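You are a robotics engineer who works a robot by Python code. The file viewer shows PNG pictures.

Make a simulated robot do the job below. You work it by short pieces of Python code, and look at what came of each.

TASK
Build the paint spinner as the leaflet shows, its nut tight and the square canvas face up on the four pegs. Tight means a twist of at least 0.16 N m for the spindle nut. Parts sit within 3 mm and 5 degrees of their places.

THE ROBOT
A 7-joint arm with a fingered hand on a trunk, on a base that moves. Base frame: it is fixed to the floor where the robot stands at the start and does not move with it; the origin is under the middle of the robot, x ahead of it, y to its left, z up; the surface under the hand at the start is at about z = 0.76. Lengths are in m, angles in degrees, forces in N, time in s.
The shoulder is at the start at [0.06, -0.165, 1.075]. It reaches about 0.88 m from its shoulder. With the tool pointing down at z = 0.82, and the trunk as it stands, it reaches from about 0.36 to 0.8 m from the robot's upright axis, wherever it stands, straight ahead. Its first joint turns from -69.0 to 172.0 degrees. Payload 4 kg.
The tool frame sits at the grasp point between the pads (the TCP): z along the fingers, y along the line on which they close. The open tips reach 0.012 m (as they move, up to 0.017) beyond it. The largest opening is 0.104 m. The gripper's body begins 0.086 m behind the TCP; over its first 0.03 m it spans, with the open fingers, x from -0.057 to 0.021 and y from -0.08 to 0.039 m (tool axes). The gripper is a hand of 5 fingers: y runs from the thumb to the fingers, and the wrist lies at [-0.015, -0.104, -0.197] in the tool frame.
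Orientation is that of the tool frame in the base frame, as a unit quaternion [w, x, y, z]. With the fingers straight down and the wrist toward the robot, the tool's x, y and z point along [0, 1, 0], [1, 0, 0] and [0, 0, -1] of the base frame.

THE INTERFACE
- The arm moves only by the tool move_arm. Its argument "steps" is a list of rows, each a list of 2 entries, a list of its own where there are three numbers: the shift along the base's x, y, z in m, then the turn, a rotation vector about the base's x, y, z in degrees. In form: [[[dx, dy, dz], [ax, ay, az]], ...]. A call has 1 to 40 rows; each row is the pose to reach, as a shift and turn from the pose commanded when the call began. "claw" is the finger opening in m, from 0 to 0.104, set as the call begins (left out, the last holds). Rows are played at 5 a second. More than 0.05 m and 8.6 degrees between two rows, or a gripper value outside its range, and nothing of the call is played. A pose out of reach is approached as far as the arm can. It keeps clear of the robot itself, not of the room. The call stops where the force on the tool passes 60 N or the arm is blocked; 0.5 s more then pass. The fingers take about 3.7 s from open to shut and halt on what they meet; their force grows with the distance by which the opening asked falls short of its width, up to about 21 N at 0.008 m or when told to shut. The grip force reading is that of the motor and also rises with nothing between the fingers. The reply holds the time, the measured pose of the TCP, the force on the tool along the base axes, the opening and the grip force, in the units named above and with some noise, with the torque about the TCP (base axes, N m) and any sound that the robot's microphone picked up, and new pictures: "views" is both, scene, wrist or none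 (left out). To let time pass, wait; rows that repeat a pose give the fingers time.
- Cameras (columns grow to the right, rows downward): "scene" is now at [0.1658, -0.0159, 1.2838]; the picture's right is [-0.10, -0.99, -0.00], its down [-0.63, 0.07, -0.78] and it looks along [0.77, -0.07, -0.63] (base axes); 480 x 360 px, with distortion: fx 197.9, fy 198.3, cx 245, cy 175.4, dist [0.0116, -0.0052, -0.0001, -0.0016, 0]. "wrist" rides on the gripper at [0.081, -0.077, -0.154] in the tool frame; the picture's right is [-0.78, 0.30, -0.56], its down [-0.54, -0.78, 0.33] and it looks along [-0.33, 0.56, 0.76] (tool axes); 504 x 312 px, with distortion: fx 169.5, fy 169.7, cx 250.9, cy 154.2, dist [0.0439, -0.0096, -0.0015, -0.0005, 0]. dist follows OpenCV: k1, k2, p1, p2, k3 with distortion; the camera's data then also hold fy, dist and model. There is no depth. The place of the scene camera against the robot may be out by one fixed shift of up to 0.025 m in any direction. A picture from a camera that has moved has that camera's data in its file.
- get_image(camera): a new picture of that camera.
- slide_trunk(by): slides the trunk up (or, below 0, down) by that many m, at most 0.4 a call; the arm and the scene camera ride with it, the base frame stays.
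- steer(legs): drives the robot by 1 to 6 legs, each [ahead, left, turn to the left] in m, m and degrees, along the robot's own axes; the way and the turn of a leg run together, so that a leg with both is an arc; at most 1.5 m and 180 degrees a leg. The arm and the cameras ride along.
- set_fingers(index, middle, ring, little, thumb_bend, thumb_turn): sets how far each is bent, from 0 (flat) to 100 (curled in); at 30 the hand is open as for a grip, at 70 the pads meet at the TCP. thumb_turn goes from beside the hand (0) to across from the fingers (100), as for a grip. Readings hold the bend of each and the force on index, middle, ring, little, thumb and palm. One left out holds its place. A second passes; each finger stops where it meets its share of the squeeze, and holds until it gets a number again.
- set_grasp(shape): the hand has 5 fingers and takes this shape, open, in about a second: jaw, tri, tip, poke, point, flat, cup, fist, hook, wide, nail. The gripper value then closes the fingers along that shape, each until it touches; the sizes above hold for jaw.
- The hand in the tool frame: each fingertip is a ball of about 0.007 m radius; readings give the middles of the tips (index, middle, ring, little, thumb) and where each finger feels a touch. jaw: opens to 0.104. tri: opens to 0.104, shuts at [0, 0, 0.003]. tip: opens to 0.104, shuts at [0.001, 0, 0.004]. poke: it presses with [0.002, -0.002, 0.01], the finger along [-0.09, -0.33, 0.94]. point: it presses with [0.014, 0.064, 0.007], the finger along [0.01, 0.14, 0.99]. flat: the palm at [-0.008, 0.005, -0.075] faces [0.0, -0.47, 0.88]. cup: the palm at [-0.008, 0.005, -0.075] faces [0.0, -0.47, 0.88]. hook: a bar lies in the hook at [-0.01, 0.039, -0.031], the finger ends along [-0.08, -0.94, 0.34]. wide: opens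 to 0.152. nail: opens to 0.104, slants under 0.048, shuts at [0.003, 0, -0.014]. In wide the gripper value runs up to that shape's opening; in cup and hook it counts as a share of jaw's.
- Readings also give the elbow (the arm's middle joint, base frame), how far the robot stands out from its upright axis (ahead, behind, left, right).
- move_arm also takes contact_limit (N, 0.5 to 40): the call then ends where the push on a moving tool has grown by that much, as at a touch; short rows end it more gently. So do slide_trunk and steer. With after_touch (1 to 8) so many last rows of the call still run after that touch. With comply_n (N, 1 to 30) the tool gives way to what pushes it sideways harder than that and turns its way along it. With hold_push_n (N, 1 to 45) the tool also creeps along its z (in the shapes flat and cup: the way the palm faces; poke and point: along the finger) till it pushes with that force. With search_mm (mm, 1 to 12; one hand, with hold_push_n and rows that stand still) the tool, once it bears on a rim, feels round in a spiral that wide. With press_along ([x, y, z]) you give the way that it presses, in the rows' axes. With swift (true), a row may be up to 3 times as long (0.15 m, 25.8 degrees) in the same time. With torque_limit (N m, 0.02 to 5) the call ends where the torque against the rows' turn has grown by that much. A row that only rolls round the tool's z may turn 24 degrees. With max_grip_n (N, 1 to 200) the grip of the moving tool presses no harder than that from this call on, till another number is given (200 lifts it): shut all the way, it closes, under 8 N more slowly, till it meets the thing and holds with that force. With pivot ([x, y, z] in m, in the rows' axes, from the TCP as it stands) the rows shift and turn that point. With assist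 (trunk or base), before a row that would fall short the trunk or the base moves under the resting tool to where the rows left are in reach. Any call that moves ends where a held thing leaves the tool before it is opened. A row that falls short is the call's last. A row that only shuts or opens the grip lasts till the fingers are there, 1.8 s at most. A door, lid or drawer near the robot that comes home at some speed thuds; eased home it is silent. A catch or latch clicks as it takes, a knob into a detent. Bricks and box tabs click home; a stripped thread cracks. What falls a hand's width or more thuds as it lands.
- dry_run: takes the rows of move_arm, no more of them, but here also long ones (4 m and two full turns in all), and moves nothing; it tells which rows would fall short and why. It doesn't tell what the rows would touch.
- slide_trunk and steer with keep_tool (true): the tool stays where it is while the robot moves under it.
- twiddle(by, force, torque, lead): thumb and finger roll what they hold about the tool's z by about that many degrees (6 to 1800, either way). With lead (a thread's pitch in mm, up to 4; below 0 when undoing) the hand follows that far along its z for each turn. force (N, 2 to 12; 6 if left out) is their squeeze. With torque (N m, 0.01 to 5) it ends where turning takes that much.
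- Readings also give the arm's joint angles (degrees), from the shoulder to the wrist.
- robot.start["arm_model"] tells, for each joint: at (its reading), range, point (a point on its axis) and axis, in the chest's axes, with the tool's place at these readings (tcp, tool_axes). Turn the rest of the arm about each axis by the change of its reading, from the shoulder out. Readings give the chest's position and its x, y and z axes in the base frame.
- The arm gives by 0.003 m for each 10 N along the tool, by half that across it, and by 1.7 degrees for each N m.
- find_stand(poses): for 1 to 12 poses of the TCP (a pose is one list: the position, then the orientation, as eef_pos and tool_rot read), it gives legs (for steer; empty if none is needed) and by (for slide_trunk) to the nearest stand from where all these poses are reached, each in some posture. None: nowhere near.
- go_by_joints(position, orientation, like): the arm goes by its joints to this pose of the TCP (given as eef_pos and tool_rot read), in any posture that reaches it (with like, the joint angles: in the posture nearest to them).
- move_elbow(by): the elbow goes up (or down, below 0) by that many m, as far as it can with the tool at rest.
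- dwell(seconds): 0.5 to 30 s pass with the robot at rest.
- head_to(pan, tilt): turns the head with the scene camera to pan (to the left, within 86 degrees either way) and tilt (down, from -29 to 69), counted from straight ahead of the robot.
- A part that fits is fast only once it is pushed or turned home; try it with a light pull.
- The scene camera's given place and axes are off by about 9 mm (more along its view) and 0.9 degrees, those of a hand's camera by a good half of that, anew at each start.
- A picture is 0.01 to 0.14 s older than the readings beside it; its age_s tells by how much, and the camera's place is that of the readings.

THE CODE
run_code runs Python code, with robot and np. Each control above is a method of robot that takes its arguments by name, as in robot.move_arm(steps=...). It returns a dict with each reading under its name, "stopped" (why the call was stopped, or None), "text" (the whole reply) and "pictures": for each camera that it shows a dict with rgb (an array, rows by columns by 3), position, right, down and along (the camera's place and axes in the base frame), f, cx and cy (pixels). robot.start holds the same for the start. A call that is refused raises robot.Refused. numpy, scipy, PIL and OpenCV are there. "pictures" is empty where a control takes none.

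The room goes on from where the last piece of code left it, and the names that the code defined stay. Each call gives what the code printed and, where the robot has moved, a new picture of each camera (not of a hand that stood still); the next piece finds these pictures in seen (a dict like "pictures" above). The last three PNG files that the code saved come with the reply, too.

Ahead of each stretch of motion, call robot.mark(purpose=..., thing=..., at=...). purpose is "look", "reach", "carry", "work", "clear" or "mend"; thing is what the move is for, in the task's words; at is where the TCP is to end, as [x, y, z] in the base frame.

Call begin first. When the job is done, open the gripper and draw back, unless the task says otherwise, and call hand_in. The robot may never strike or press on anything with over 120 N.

Request:
begin()

```text
The code runs in /workdir/runs/start0.
time_s: 0.0
eef_pos: [0.4314, -0.2929, 1.0112]
tool_rot: [-0.001, 0.707, 0.707, 0.0]
wrist_force: [0.8, -0.2, -0.2]
torque: [0.02, 0.01, 0.03]
width: 0.1038
grip_force: 0.1
shape: jaw
bend: [30.0, 30.0, 30.0, 30.0, 30.0, 97.0]
finger forces: [0.0, 0.1, 0.1, 0.1, 0.0, 0.0]
fingertips: [[0.0066, 0.0585, 0.0029], [-0.0105, 0.0582, 0.0035], [-0.0279, 0.0594, -0.0001], [-0.043, 0.0571, -0.0198], [0.0001, -0.0584, 0.0015]]
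joint angles: [10.1, 113.1, 5.0, 127.2, 93.2, -59.2, 42.8]
elbow: [0.0585, -0.4732, 1.2115]
trunk travel left (down, up): [-0.57, 0.34]
robot x, y, heading: [-0.0029, 0.0018, -0.3]
stands out: [0.508, 0.24, 0.24, 0.561]
chest position: [0.0006, -0.0022, 1.0746]
chest axes: [[1.0, 0.0, -0.0011], [0.0, 1.0, 0.0035], [0.0011, -0.0035, 1.0]]
head pan, tilt: [-5.7, 39.1]
at 0 s; pictures: scene, wrist
```

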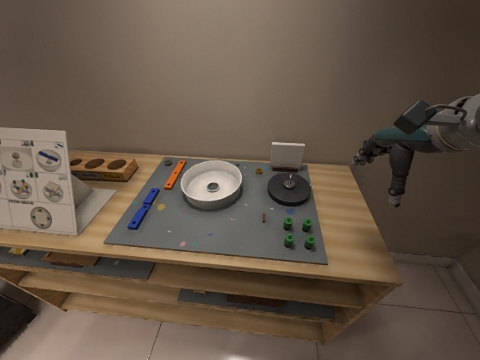

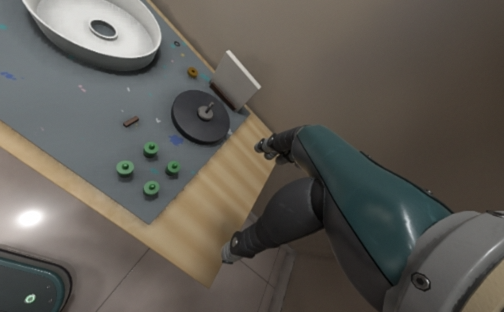

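```python
from PIL import Image
import cv2, json
print(robot.start.keys())
for k,v in robot.start.items():
    if k not in('pictures','text'): print(k, v)
for k,p in robot.start['pictures'].items():
    print(k,{a:b for a,b in p.items() if a!='rgb'})
def up(rgb,box,s,name):
    im=Image.fromarray(rgb.astype(np.uint8)).crop(box)
    im=im.resize((im.width*s,im.height*s),Image.LANCZOS); im.save(name)
p=robot.start['pictures']['scene']
up(p['rgb'],(0,110,160,260),7,'a.png')
up(p['rgb'],(100,130,340,280),5,'b.png')
```

```text
dict_keys(['stopped', 'text', 'time_s', 'eef_pos', 'tool_rot', 'wrist_force', 'torque', 'width', 'grip_force', 'shape', 'bend', 'finger forces', 'fingertips', 'joint angles', 'elbow', 'trunk travel left (down, up)', 'robot x, y, heading', 'stands out', 'chest position', 'chest axes', 'head pan, tilt', 'pictures', 'arm_model'])
stopped None
time_s 0.0
eef_pos [0.4314, -0.2929, 1.0112]
tool_rot [-0.001, 0.707, 0.707, 0.0]
wrist_force [0.8, -0.2, -0.2]
torque [0.02, 0.01, 0.03]
width 0.1038
grip_force 0.1
shape jaw
bend [30.0, 30.0, 30.0, 30.0, 30.0, 97.0]
finger forces [0.0, 0.1, 0.1, 0.1, 0.0, 0.0]
fingertips [[0.0066, 0.0585, 0.0029], [-0.0105, 0.0582, 0.0035], [-0.0279, 0.0594, -0.0001], [-0.043, 0.0571, -0.0198], [0.0001, -0.0584, 0.0015]]
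joint angles [10.1, 113.1, 5.0, 127.2, 93.2, -59.2, 42.8]
elbow [0.0585, -0.4732, 1.2115]
trunk travel left (down, up) [-0.57, 0.34]
robot x, y, heading [-0.0029, 0.0018, -0.3]
stands out [0.508, 0.24, 0.24, 0.561]
chest position [0.0006, -0.0022, 1.0746]
chest axes [[1.0, 0.0, -0.0011], [0.0, 1.0, 0.0035], [0.0011, -0.0035, 1.0]]
head pan, tilt [-5.7, 39.1]
arm_model {'at': [10.1, 113.06, 4.99, 127.23, 93.16, -59.19, 42.82], 'range': [[-66.0, 170.0], [-23.0, 147.0], [-147.0, 147.0], [2.0, 144.0], [-164.0, 164.0], [-115.0, 115.0], [-172.0, 172.0]], 'point': [[0.0588, -0.0912, 0.0003], [0.0588, -0.1612, 0.0005], [0.0518, -0.2549, 0.0402], [0.0546, -0.4729, 0.1378], [0.1483, -0.4273, 0.1438], [0.3248, -0.3003, 0.1367], [0.358, -0.3006, 0.0928]], 'axis': [[0.0, -1.0, 0.0035], [-0.9843, -0.0006, -0.1765], [-0.0691, -0.9187, 0.3888], [-0.2475, 0.3933, 0.8855], [0.8113, 0.5838, -0.0325], [0.5425, -0.7309, 0.414], [0.6026, -0.0047, -0.798]], 'slides': [False, False, False, False, False, False, False], 'tcp': [0.4295, -0.2865, -0.0606], 'tool_axes': [[-0.0002, 1.0, -0.006], [1.0, 0.0002, 0.001], [0.001, -0.006, -1.0]]}
scene {'position': array([ 0.1658, -0.0159,  1.2838]), 'right': array([-0.0994, -0.995 , -0.0034]), 'down': array([-0.628 ,  0.0654, -0.7755]), 'along': array([ 0.7718, -0.0749, -0.6314]), 'f': 197.9, 'cx': 245.0, 'cy': 175.4, 'fy': 198.3, 'dist': array([ 0.0116, -0.0052, -0.0001, -0.0016,  0.    ]), 'model': 'radial', 'age_s': 0.03}
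wrist {'position': array([ 0.3552, -0.212 ,  1.1663]), 'right': array([ 0.2964, -0.777 ,  0.5553]), 'down': array([-0.777 , -0.5342, -0.3328]), 'along': array([ 0.5552, -0.3329, -0.7621]), 'f': 169.5, 'cx': 250.9, 'cy': 154.2, 'fy': 169.7, 'dist': array([ 0.0439, -0.0096, -0.0015, -0.0005,  0.    ]), 'model': 'radial', 'age_s': 0.028}
at 0 s; pictures: a.png, b.png
```

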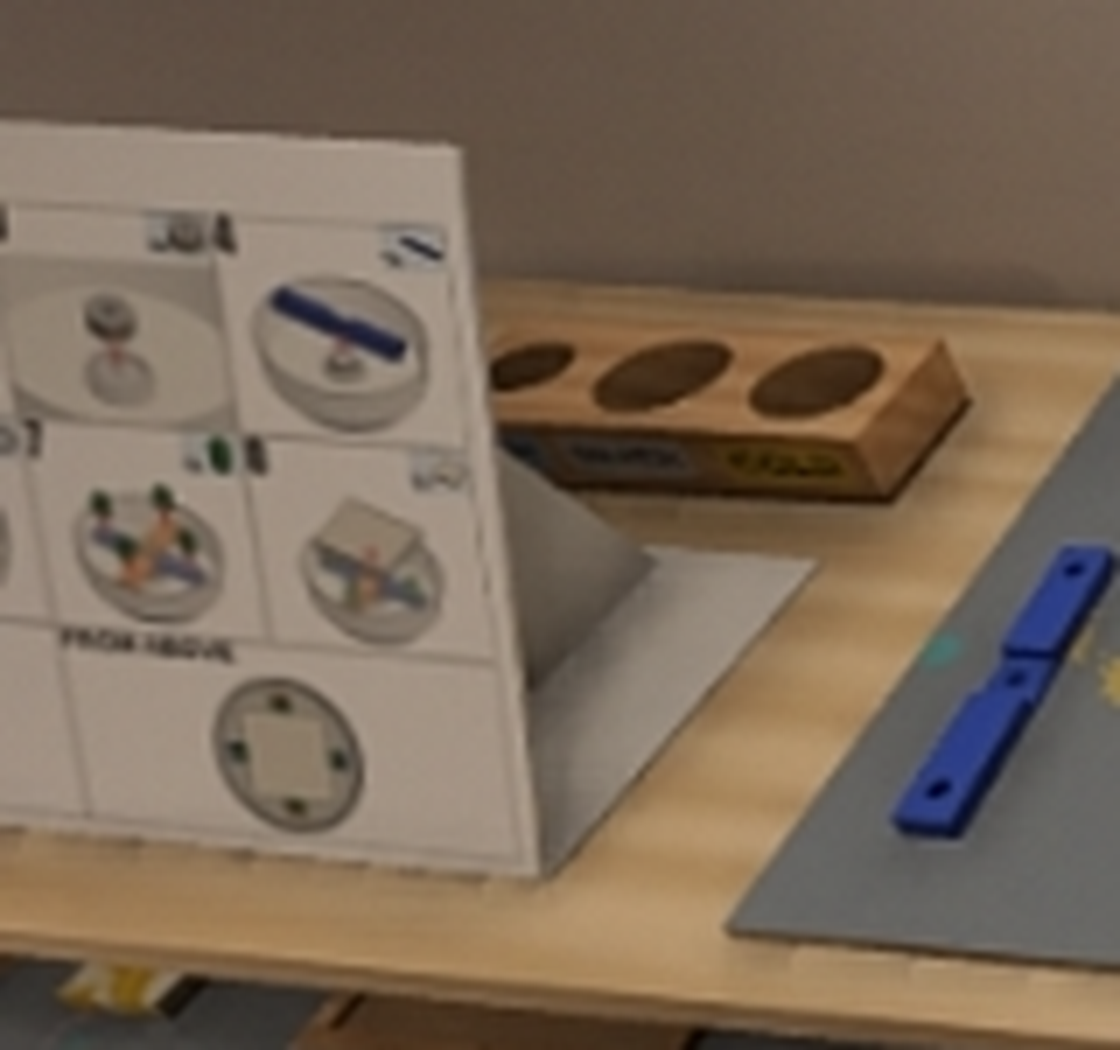

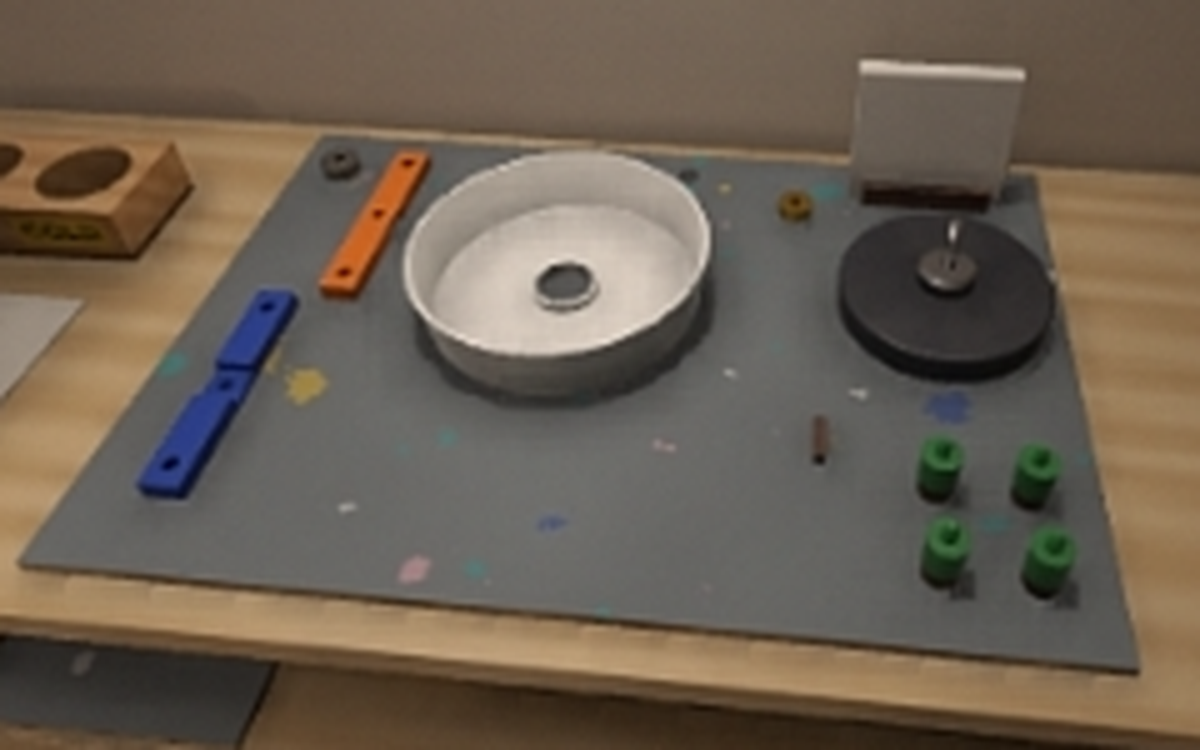

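```python
robot.mark(purpose="look", thing="leaflet", at=robot.start['eef_pos'])
r=robot.head_to(pan=22,tilt=33)
print(r['text'])
def grab(cam,n=8):
    ps=[robot.get_image(camera=cam)['pictures'][cam] for _ in range(n)]
    p=dict(ps[-1]); p['rgb']=np.mean([q['rgb'].astype(float) for q in ps],0)
    return p
L1=grab('scene',12)
up(L1['rgb'],(0,0,480,360),3,'a.png')
```

```text
time_s: 1.3
eef_pos: [0.4313, -0.293, 1.0116]
tool_rot: [-0.001, 0.707, 0.707, 0.0]
wrist_force: [0.3, 0.0, -0.2]
torque: [-0.04, -0.02, 0.04]
width: 0.1038
grip_force: 0.2
shape: jaw
bend: [30.0, 30.0, 30.0, 30.0, 30.0, 97.0]
finger forces: [0.0, 0.1, 0.0, 0.0, 0.0, 0.0]
fingertips: [[0.0066, 0.0585, 0.0029], [-0.0105, 0.0582, 0.0035], [-0.0279, 0.0594, -0.0001], [-0.043, 0.0571, -0.0198], [0.0001, -0.0584, 0.0015]]
joint angles: [10.2, 113.0, 5.0, 127.1, 93.3, -59.3, 42.7]
elbow: [0.0585, -0.4732, 1.2115]
trunk travel left (down, up): [-0.57, 0.34]
robot x, y, heading: [-0.0029, 0.0018, -0.3]
stands out: [0.508, 0.24, 0.24, 0.561]
chest position: [0.0006, -0.0022, 1.0746]
chest axes: [[1.0, 0.0, -0.0011], [0.0, 1.0, 0.0035], [0.0011, -0.0035, 1.0]]
head pan, tilt: [21.9, 33.0]
at 1 s; pictures: scene, wrist, a.png
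```

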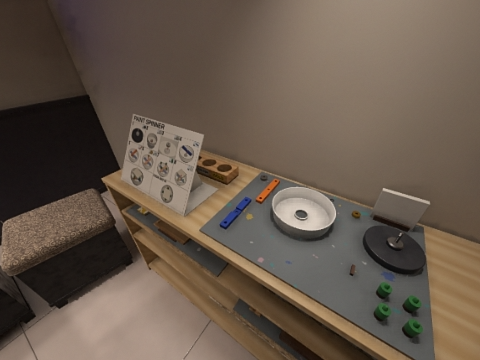

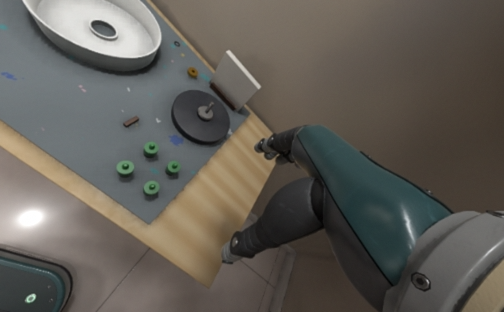

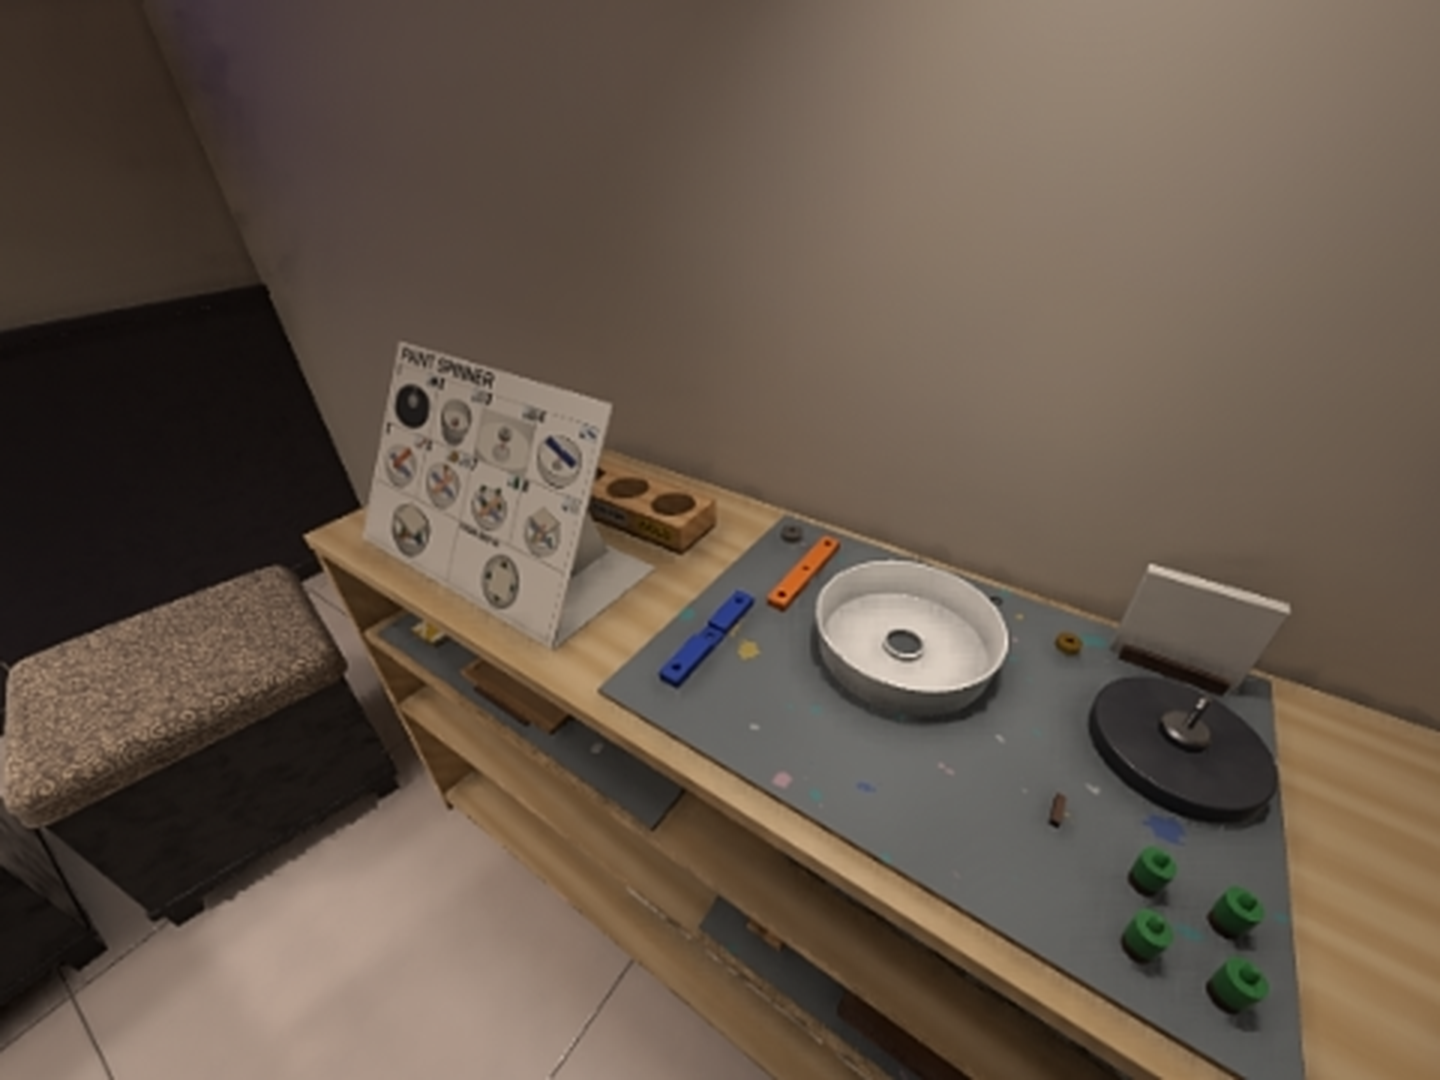

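```python
def ray(p,uv):
    K=np.array([[p['f'],0,p['cx']],[0,p['fy'],p['cy']],[0,0,1]])
    n=cv2.undistortPoints(np.array(uv,float).reshape(-1,1,2),K,np.array(p['dist'])).reshape(-1,2)
    d=n[:,:1]*p['right']+n[:,1:]*p['down']+p['along']
    return d/np.linalg.norm(d,axis=1,keepdims=True)
def onz(p,uv,z):
    d=ray(p,uv); t=(z-p['position'][2])/d[:,2]
    return np.squeeze(p['position']+d*t[:,None])
def proj(p,X):
    X=np.array(X,float).reshape(-1,3)-p['position']
    C=np.stack([X@p['right'],X@p['down'],X@p['along']],1)
    K=np.array([[p['f'],0,p['cx']],[0,p['fy'],p['cy']],[0,0,1]])
    return np.squeeze(cv2.projectPoints(C,np.zeros(3),np.zeros(3),K,np.array(p['dist']))[0])
np.set_printoptions(precision=4,suppress=True,linewidth=160)
src=np.float32([[400,342],[612,404],[553,647],[362,540]])/3-0.33
H=cv2.getPerspectiveTransform(src,np.float32([[0,0],[1400,0],[1400,1100],[0,1100]]))
Image.fromarray(np.clip(cv2.warpPerspective(L1['rgb'],H,(1400,1100),flags=cv2.INTER_LANCZOS4)*1.5,0,255).astype(np.uint8)).save('a.png')
print(onz(L1,src[2:],0.76))
S0=robot.start['pictures']['scene']; W0=robot.start['pictures']['wrist']
for n,uv in dict(matFL=(20,567),matFR=(1140,670),matBR=(1040,175),matBL=(322,135),bowl=(565,285),base=(947,300),nut=(795,208),sp=(340,165),wash=(688,176),dowel=(820,440)).items():
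    print(n,onz(S0,(100+uv[0]/5-.4,130+uv[1]/5-.4),0.763))
up(W0['rgb'],(0,0,290,240),5,'b.png')
```

```text
[[0.5857 0.4621 0.76  ]
 [0.6732 0.8933 0.76  ]]
matFL [0.5336 0.365  0.763 ]
matFR [ 0.4065 -0.2616  0.763 ]
matBR [ 0.8492 -0.3629  0.763 ]
matBL [0.9812 0.2877 0.763 ]
bowl [0.7468 0.0547 0.763 ]
base [ 0.6995 -0.2367  0.763 ]
nut [ 0.8246 -0.1384  0.763 ]
sp [0.9297 0.2612 0.763 ]
wash [ 0.8804 -0.0505  0.763 ]
dowel [ 0.5769 -0.1169  0.763 ]
at 1 s; pictures: a.png, b.png
```

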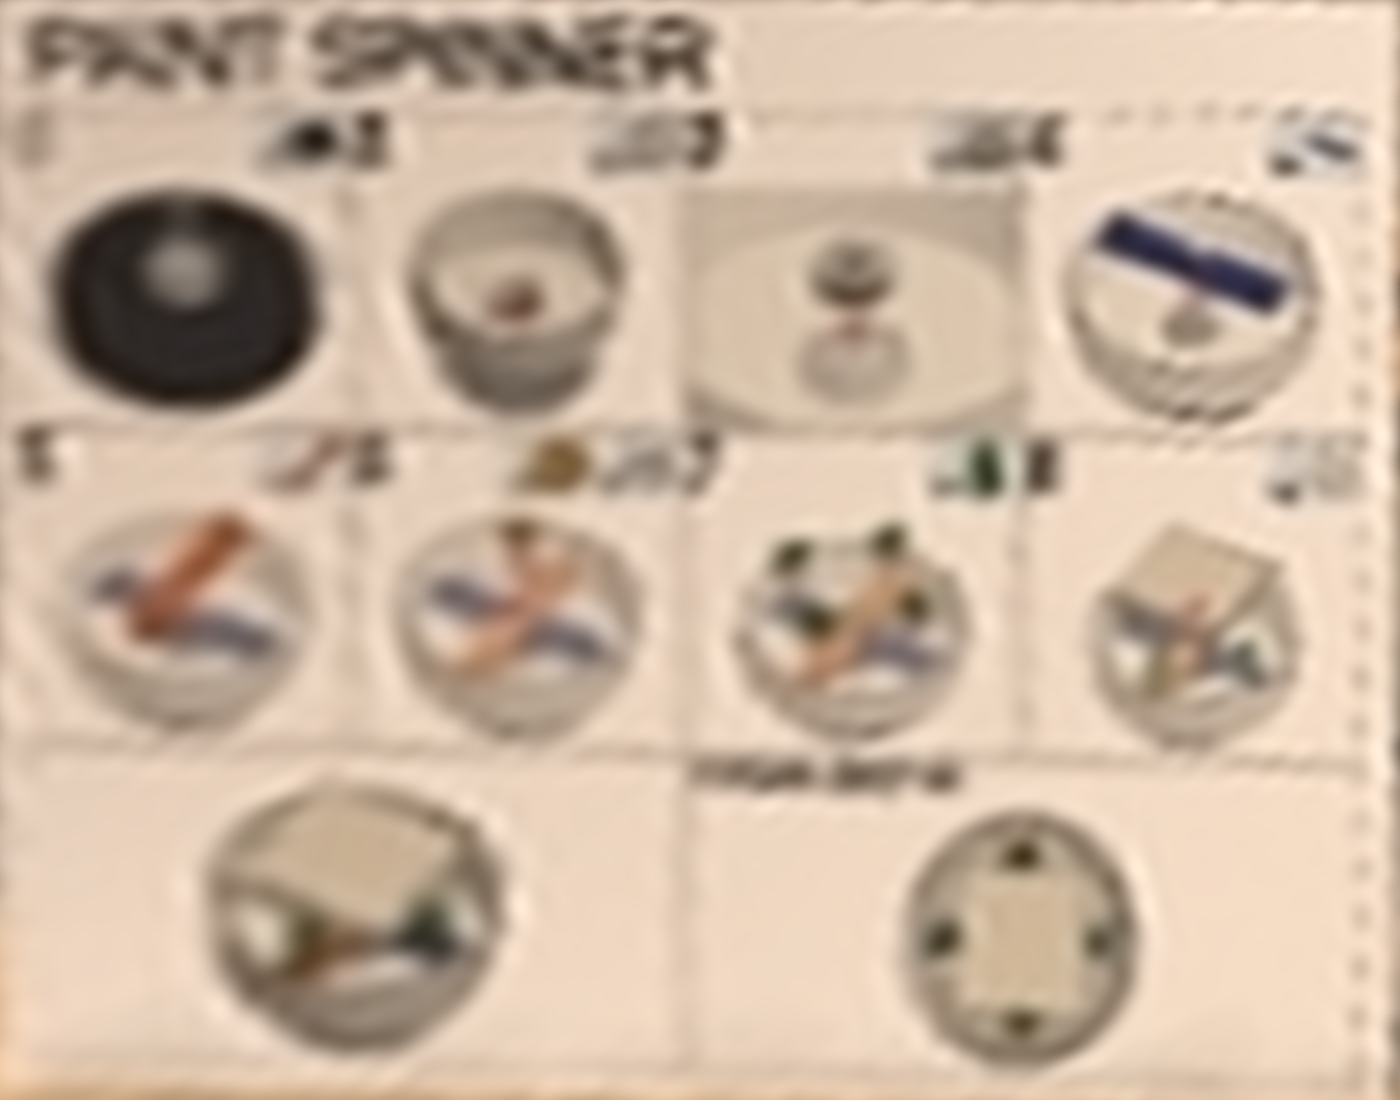

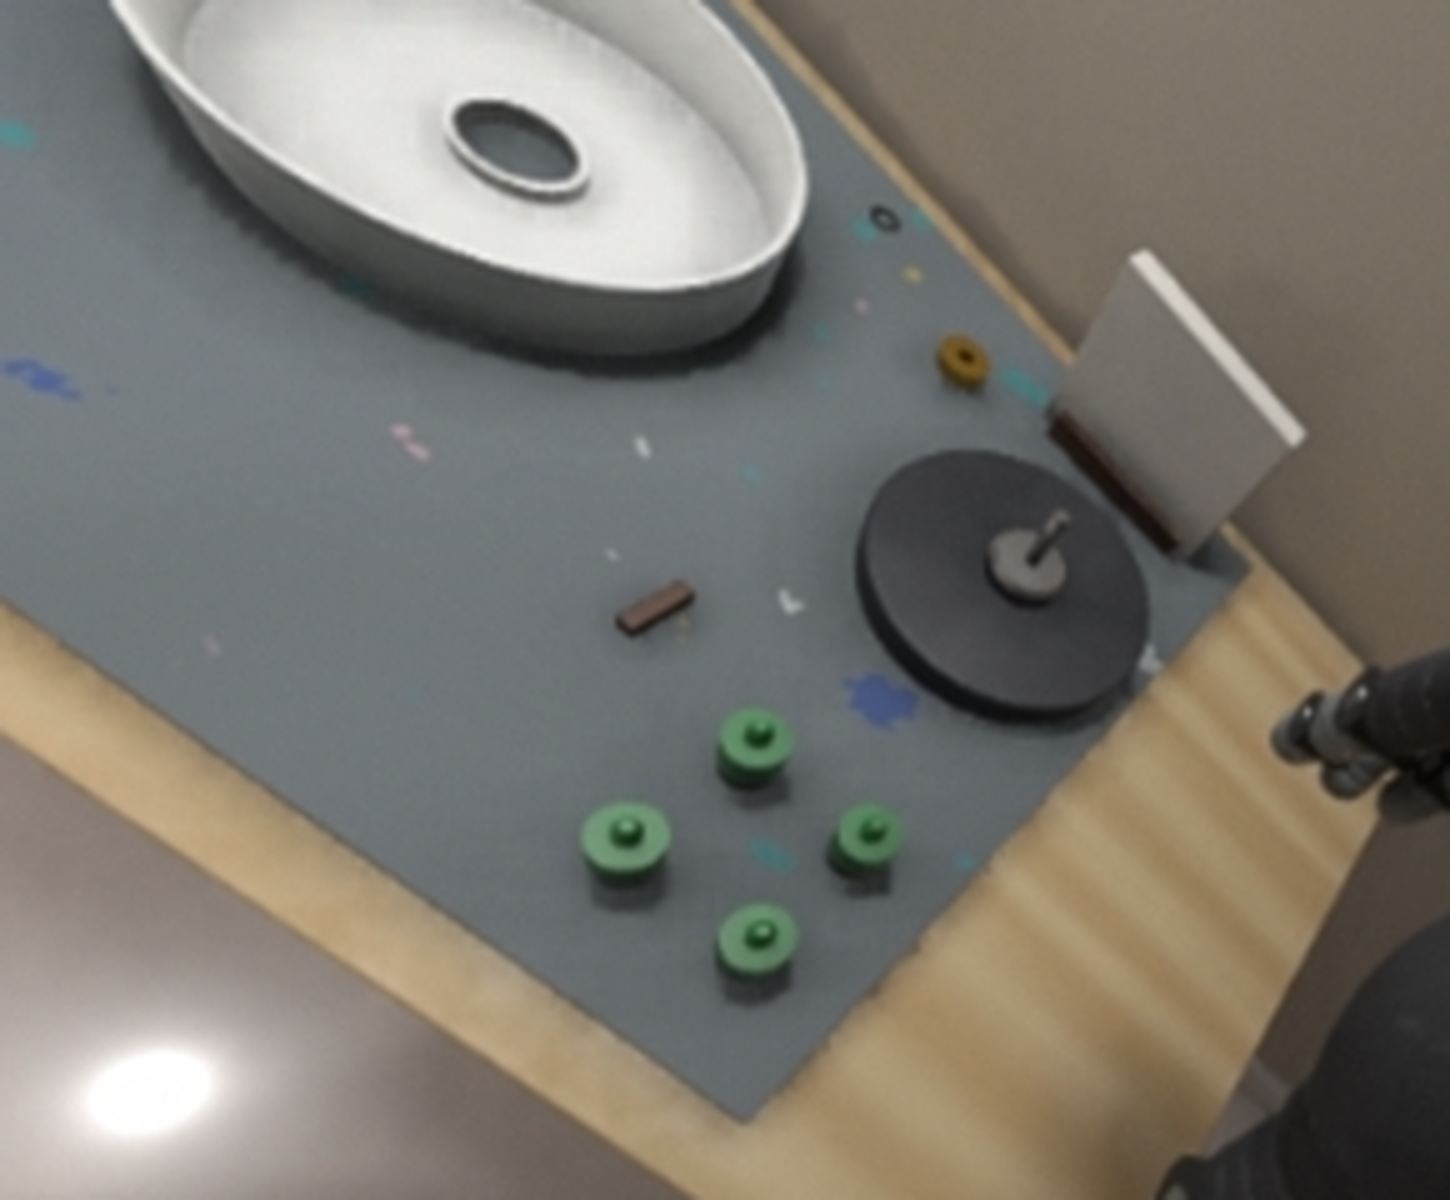

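```python
robot.mark(purpose="look", thing="leaflet", at=robot.start['eef_pos'])
r=robot.head_to(pan=2,tilt=27)
L2=grab('scene',16)
print({a:b for a,b in L2.items() if a!='rgb'})
up(L2['rgb'],(0,140,160,320),7,'a.png')
```

```text
{'position': array([ 0.1765, -0.0003,  1.3091]), 'right': array([ 0.0342, -0.9994, -0.0035]), 'down': array([-0.4554, -0.0125, -0.8902]), 'along': array([ 0.8897,  0.0321, -0.4555]), 'f': 197.9, 'cx': 245.0, 'cy': 175.4, 'fy': 198.3, 'dist': array([ 0.0116, -0.0052, -0.0001, -0.0016,  0.    ]), 'model': 'radial', 'age_s': 0.036}
at 3 s; pictures: scene, wrist, a.png
```

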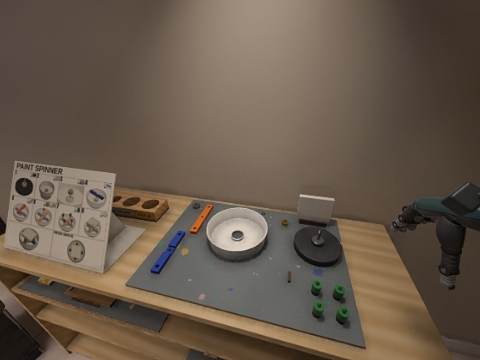

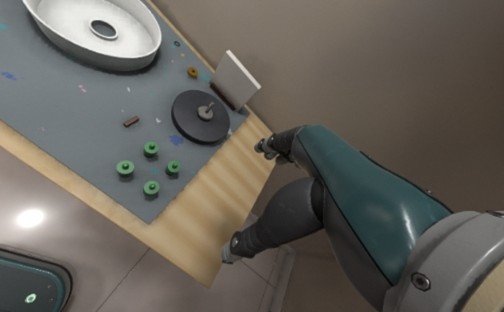

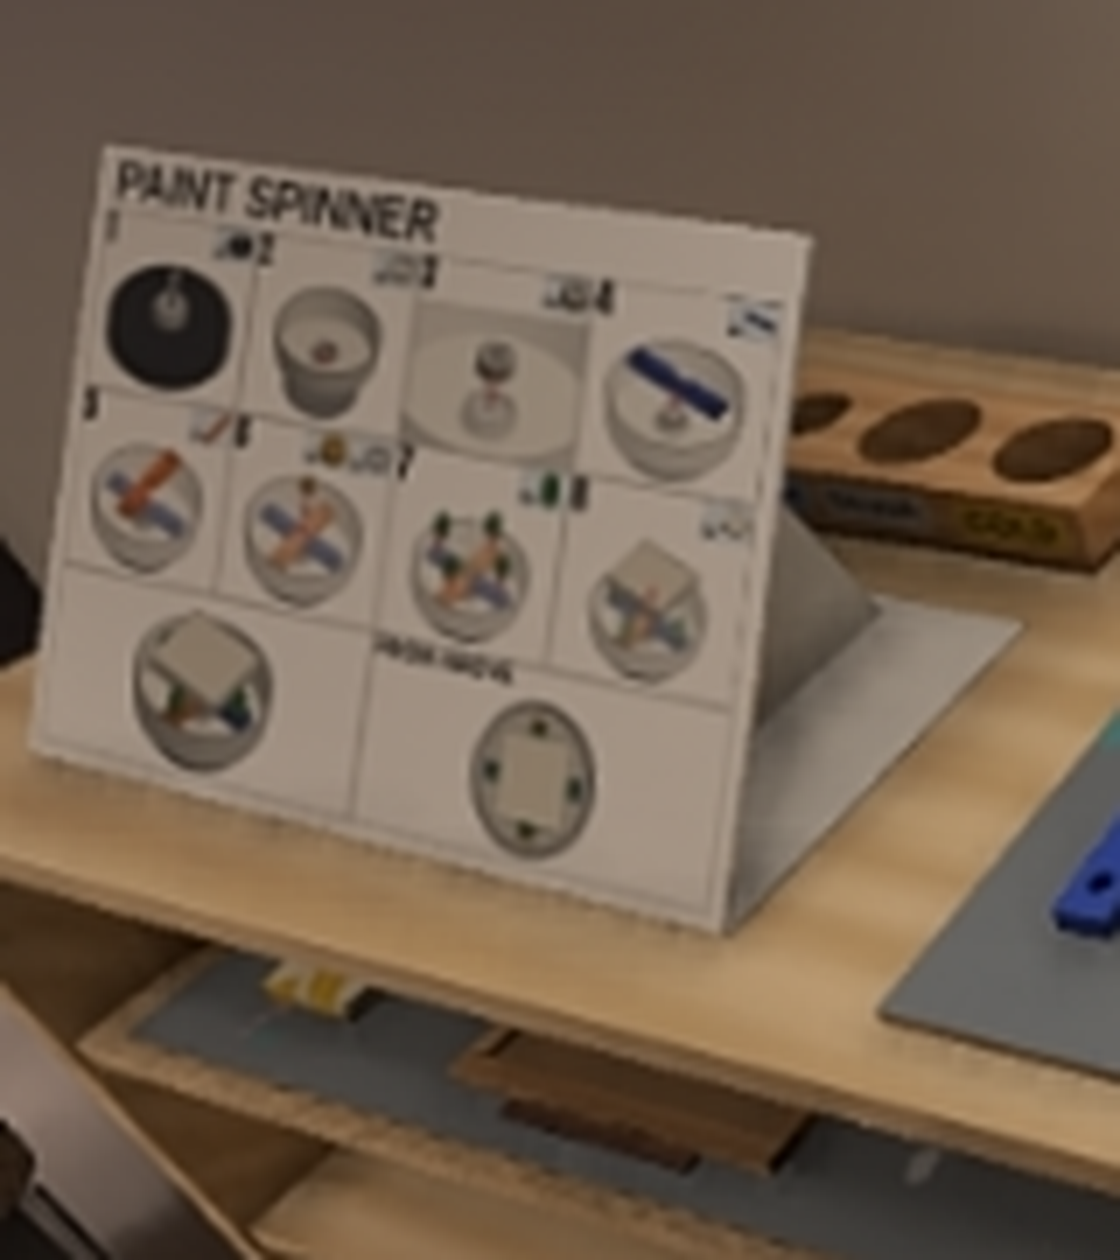

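```python
W1=grab('wrist',16)
def tri(obs):
    A=np.zeros((3,3));b=np.zeros(3)
    for p,uv in obs:
        d=ray(p,uv)[0];M=np.eye(3)-np.outer(d,d);A+=M;b+=M@p['position']
    X=np.linalg.solve(A,b)
    return X,[np.round(proj(p,X)-uv,2) for p,uv in obs]
def s0(u,v): return np.array([100+u/5-.5,130+v/5-.5])
def w0(u,v): return np.array([u/5-.5,v/5-.5])
for n,a,b in [('matFR',(1140,670),(745,1122)),('matBR',(1040,175),(1250,568)),('blue',(948,406),(880,701)),('pink',(663,445),(410,442)),('white',(730,373),(643,446)),('white2',(859,393),(790,601)),('wash',(688,176),(884,218)),('nut',(795,203),(965,357)),('blue2',(552,523),(38,378)),('tip',(954,224),(1060,518)),('hub',(947,267),(1033,560)),('cTL',(861,62),(1143,252)),('cTR',(1024,70),(1305,435))]:
    print(n,tri([(S0,s0(*a)),(W0,w0(*b))]))
def ortho(p,x0,x1,y0,y1,z,res=0.0005,grid=0.05,gain=1.3):
    xs=np.arange(x1,x0,-res);ys=np.arange(y1,y0,-res)
    X,Y=np.meshgrid(xs,ys,indexing='ij')
    P=np.stack([X,Y,np.full_like(X,z)],-1).reshape(-1,3)
    uv=projf(p,P).reshape(len(xs),len(ys),2).astype(np.float32)
    im=cv2.remap(p['rgb'].astype(np.float32),uv[...,0],uv[...,1],cv2.INTER_CUBIC)
    im=np.clip(im*gain,0,255).astype(np.uint8).copy()
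    if grid:
        ov=im.copy()
        for x in np.arange(np.ceil(x0/grid)*grid,x1,grid):
            i=int(round((x1-x)/res));cv2.line(ov,(0,i),(im.shape[1],i),(255,255,0),1);cv2.putText(im,'%.3f'%x,(0,i),0,0.4,(255,255,0));cv2.putText(ov,'%.3f'%x,(0,i),0,0.4,(255,255,0))
        for y in np.arange(np.ceil(y0/grid)*grid,y1,grid):
            j=int(round((y1-y)/res));cv2.line(ov,(j,0),(j,im.shape[0]),(255,255,0),1);cv2.putText(im,'%.3f'%y,(j,12),0,0.4,(255,255,0));cv2.putText(ov,'%.3f'%y,(j,12),0,0.4,(255,255,0))
        im=cv2.addWeighted(im,0.75,ov,0.25,0)
    return im
def projf(p,P):
    X=np.array(P,float).reshape(-1,3)-p['position']
    zc=np.maximum(X@p['along'],1e-3)
    x=X@p['right']/zc;y=X@p['down']/zc
    k1,k2,p1,p2,k3=p['dist'];r2=np.minimum(x*x+y*y,5)
    f=1+k1*r2+k2*r2*r2
    return np.stack([(x*f+2*p1*x*y+p2*(r2+2*x*x))*p['f']+p['cx'],(y*f+p1*(r2+2*y*y)+2*p2*x*y)*p['fy']+p['cy']],1)
Image.fromarray(ortho(L2,0.35,1.05,-0.42,0.45,0.763,0.0007)).save('a.png')
Image.fromarray(ortho(W1,0.35,1.05,-0.42,0.45,0.763,0.0007)).save('b.png')
```

```text
matFR (array([ 0.3758, -0.2343,  0.8254]), [array([1.31, 0.83]), array([-0.5 , -1.93])])
matBR (array([ 0.699 , -0.296 ,  0.8635]), [array([1.89, 3.17]), array([ 1.03, -4.94])])
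blue (array([ 0.5324, -0.1879,  0.8295]), [array([2.14, 2.44]), array([-0.19, -4.54])])
pink (array([ 0.5354, -0.0177,  0.8096]), [array([1.6 , 2.89]), array([-0.11, -5.74])])
white (array([ 0.5849, -0.0625,  0.8126]), [array([1.51, 2.81]), array([ 0.25, -5.18])])
white2 (array([ 0.5546, -0.1389,  0.8209]), [array([1.75, 2.51]), array([ 0.08, -4.53])])
wash (array([ 0.794 , -0.0496,  0.8097]), [array([1.03, 3.38]), array([ 1.34, -5.71])])
nut (array([ 0.7281, -0.1253,  0.8286]), [array([1.27, 3.32]), array([ 1.23, -5.43])])
blue2 (array([0.4914, 0.0466, 0.8072]), [array([1.41, 2.71]), array([-0.42, -5.88])])
tip (array([ 0.6171, -0.2053,  0.8938]), [array([1.8 , 3.27]), array([ 0.97, -5.66])])
hub (array([ 0.6166, -0.2056,  0.8603]), [array([1.79, 2.87]), array([ 0.6 , -4.89])])
cTL (array([ 0.7629, -0.1723,  0.921 ]), [array([0.79, 4.14]), array([ 2.81, -6.61])])
cTR (array([ 0.7226, -0.2763,  0.9325]), [array([1.12, 4.03]), array([ 2.68, -5.91])])
at 3 s; pictures: a.png, b.png
```

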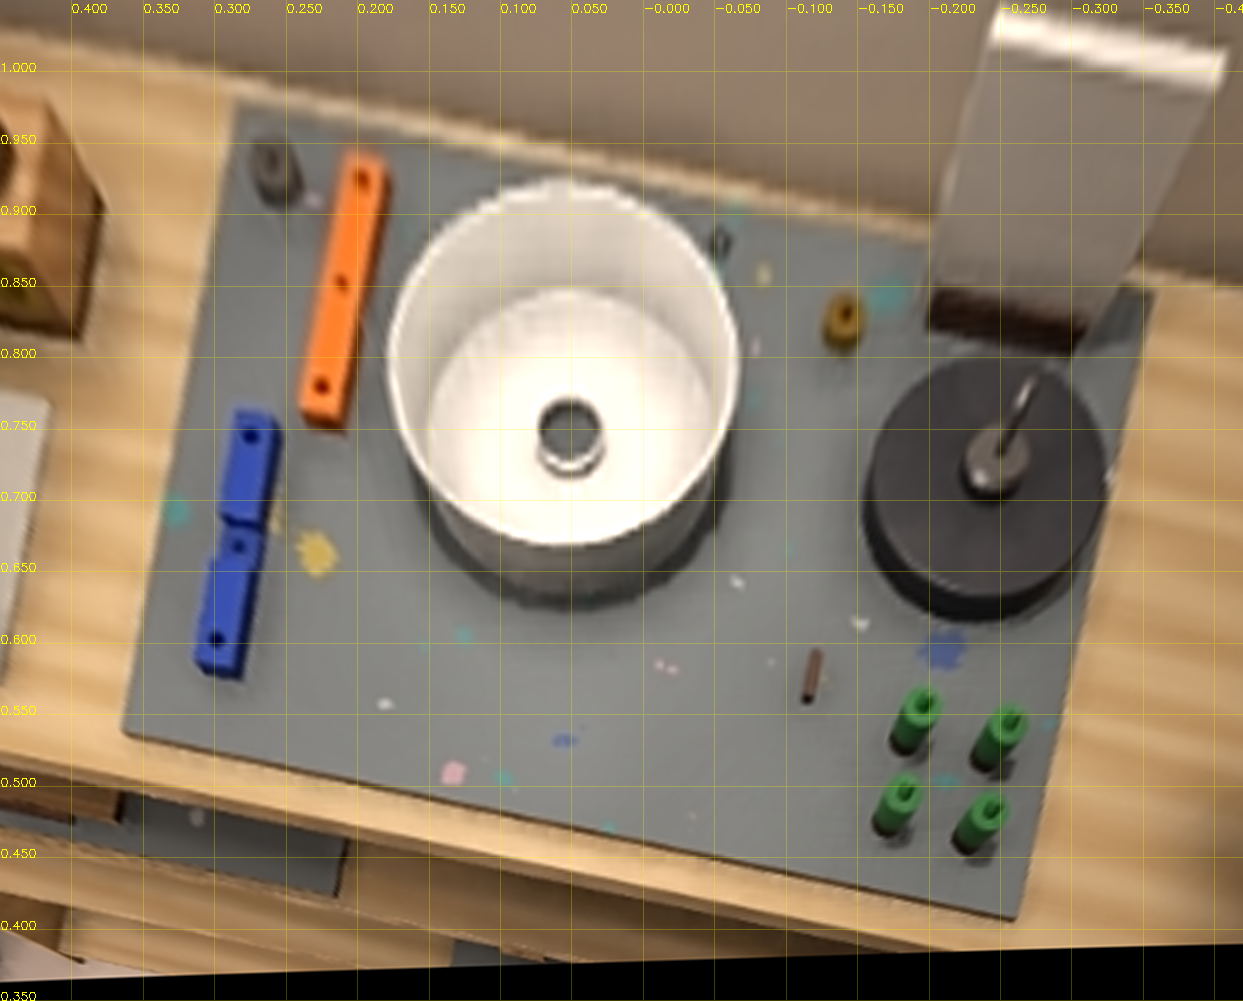

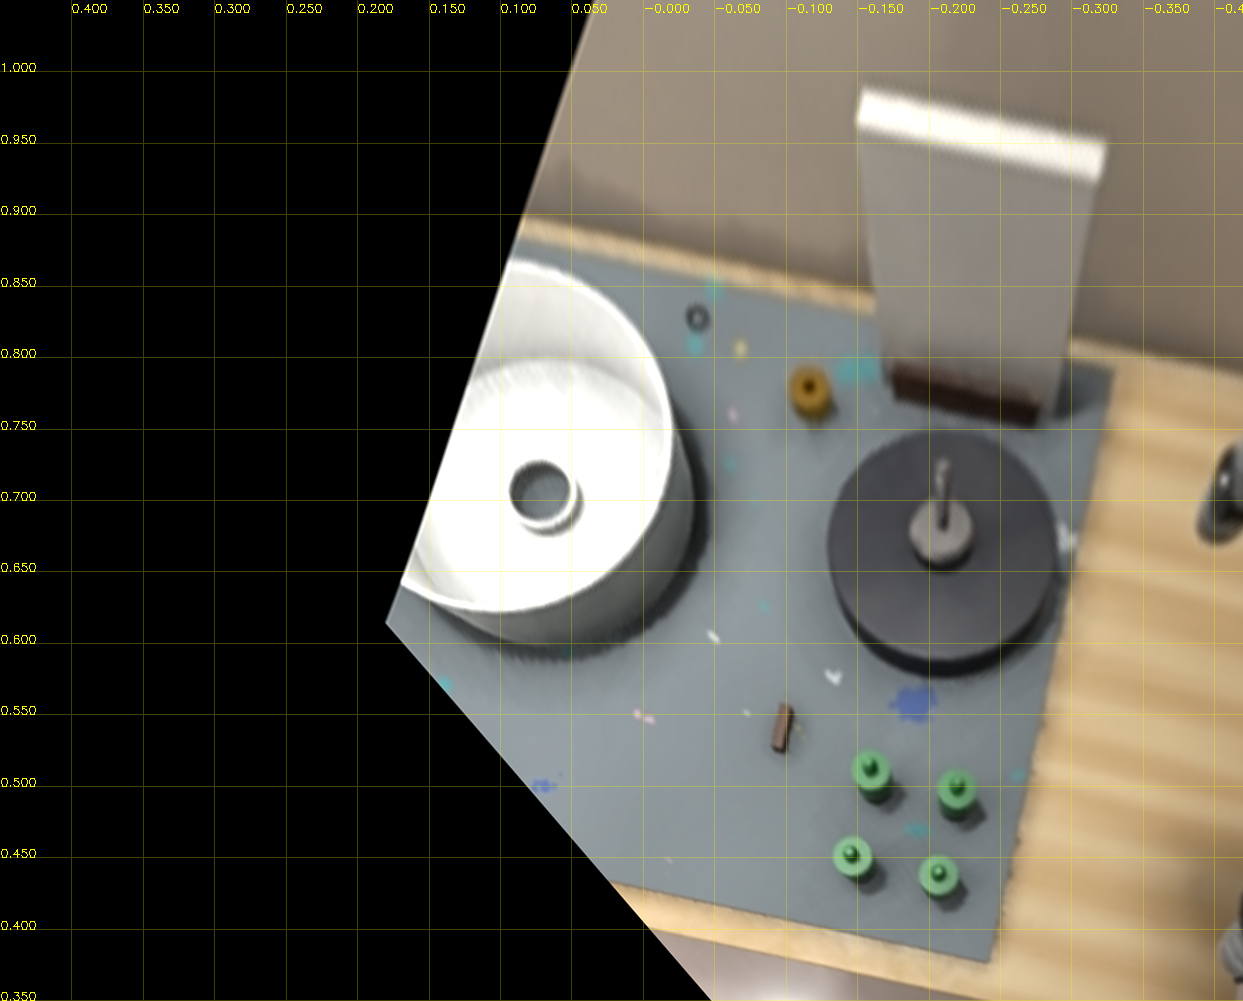

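```python
from scipy.spatial.transform import Rotation as Rot
from scipy.optimize import least_squares
R0=np.array([[0,1,0],[1,0,0],[0,0,-1.]])
def Rz(a): return Rot.from_euler('z',a,degrees=True).as_matrix()
def Rx(a): return Rot.from_euler('x',a,degrees=True).as_matrix()
def Ry(a): return Rot.from_euler('y',a,degrees=True).as_matrix()
def toolR(yaw,tx=0,ty=0): return Rz(yaw)@R0@Rx(tx)@Ry(ty)
def quat(R):
    q=Rot.from_matrix(R).as_quat(); return [float(q[3]),float(q[0]),float(q[1]),float(q[2])]
def q2R(q): return Rot.from_quat([q[1],q[2],q[3],q[0]]).as_matrix()
poses=[([0.88,0.26,0.775],50),([0.63,0.28,0.775],78),([0.80,0.22,0.775],78),([0.83,-0.04,0.775],40),([0.655,-0.21,0.82],80),([0.655,-0.21,0.82],-10),([0.44,-0.2,0.8],0),([0.6,0.07,0.8],0),([0.77,-0.22,0.86],78)]
print(robot.find_stand(poses=[list(p)+quat(toolR(y)) for p,y in poses])['text'])
up(S0['rgb'],(330,80,480,300),6,'a.png')
up(W1['rgb'],(200,100,504,312),4,'b.png')
up(L2['rgb'],(370,170,480,300),8,'c.png')
```

```text
legs: [[0.15, 0.0, 0.0], [0.0, 0.0, 60.0]]
by: 0.1
at 3 s; pictures: scene, wrist, a.png, b.png, c.png
```

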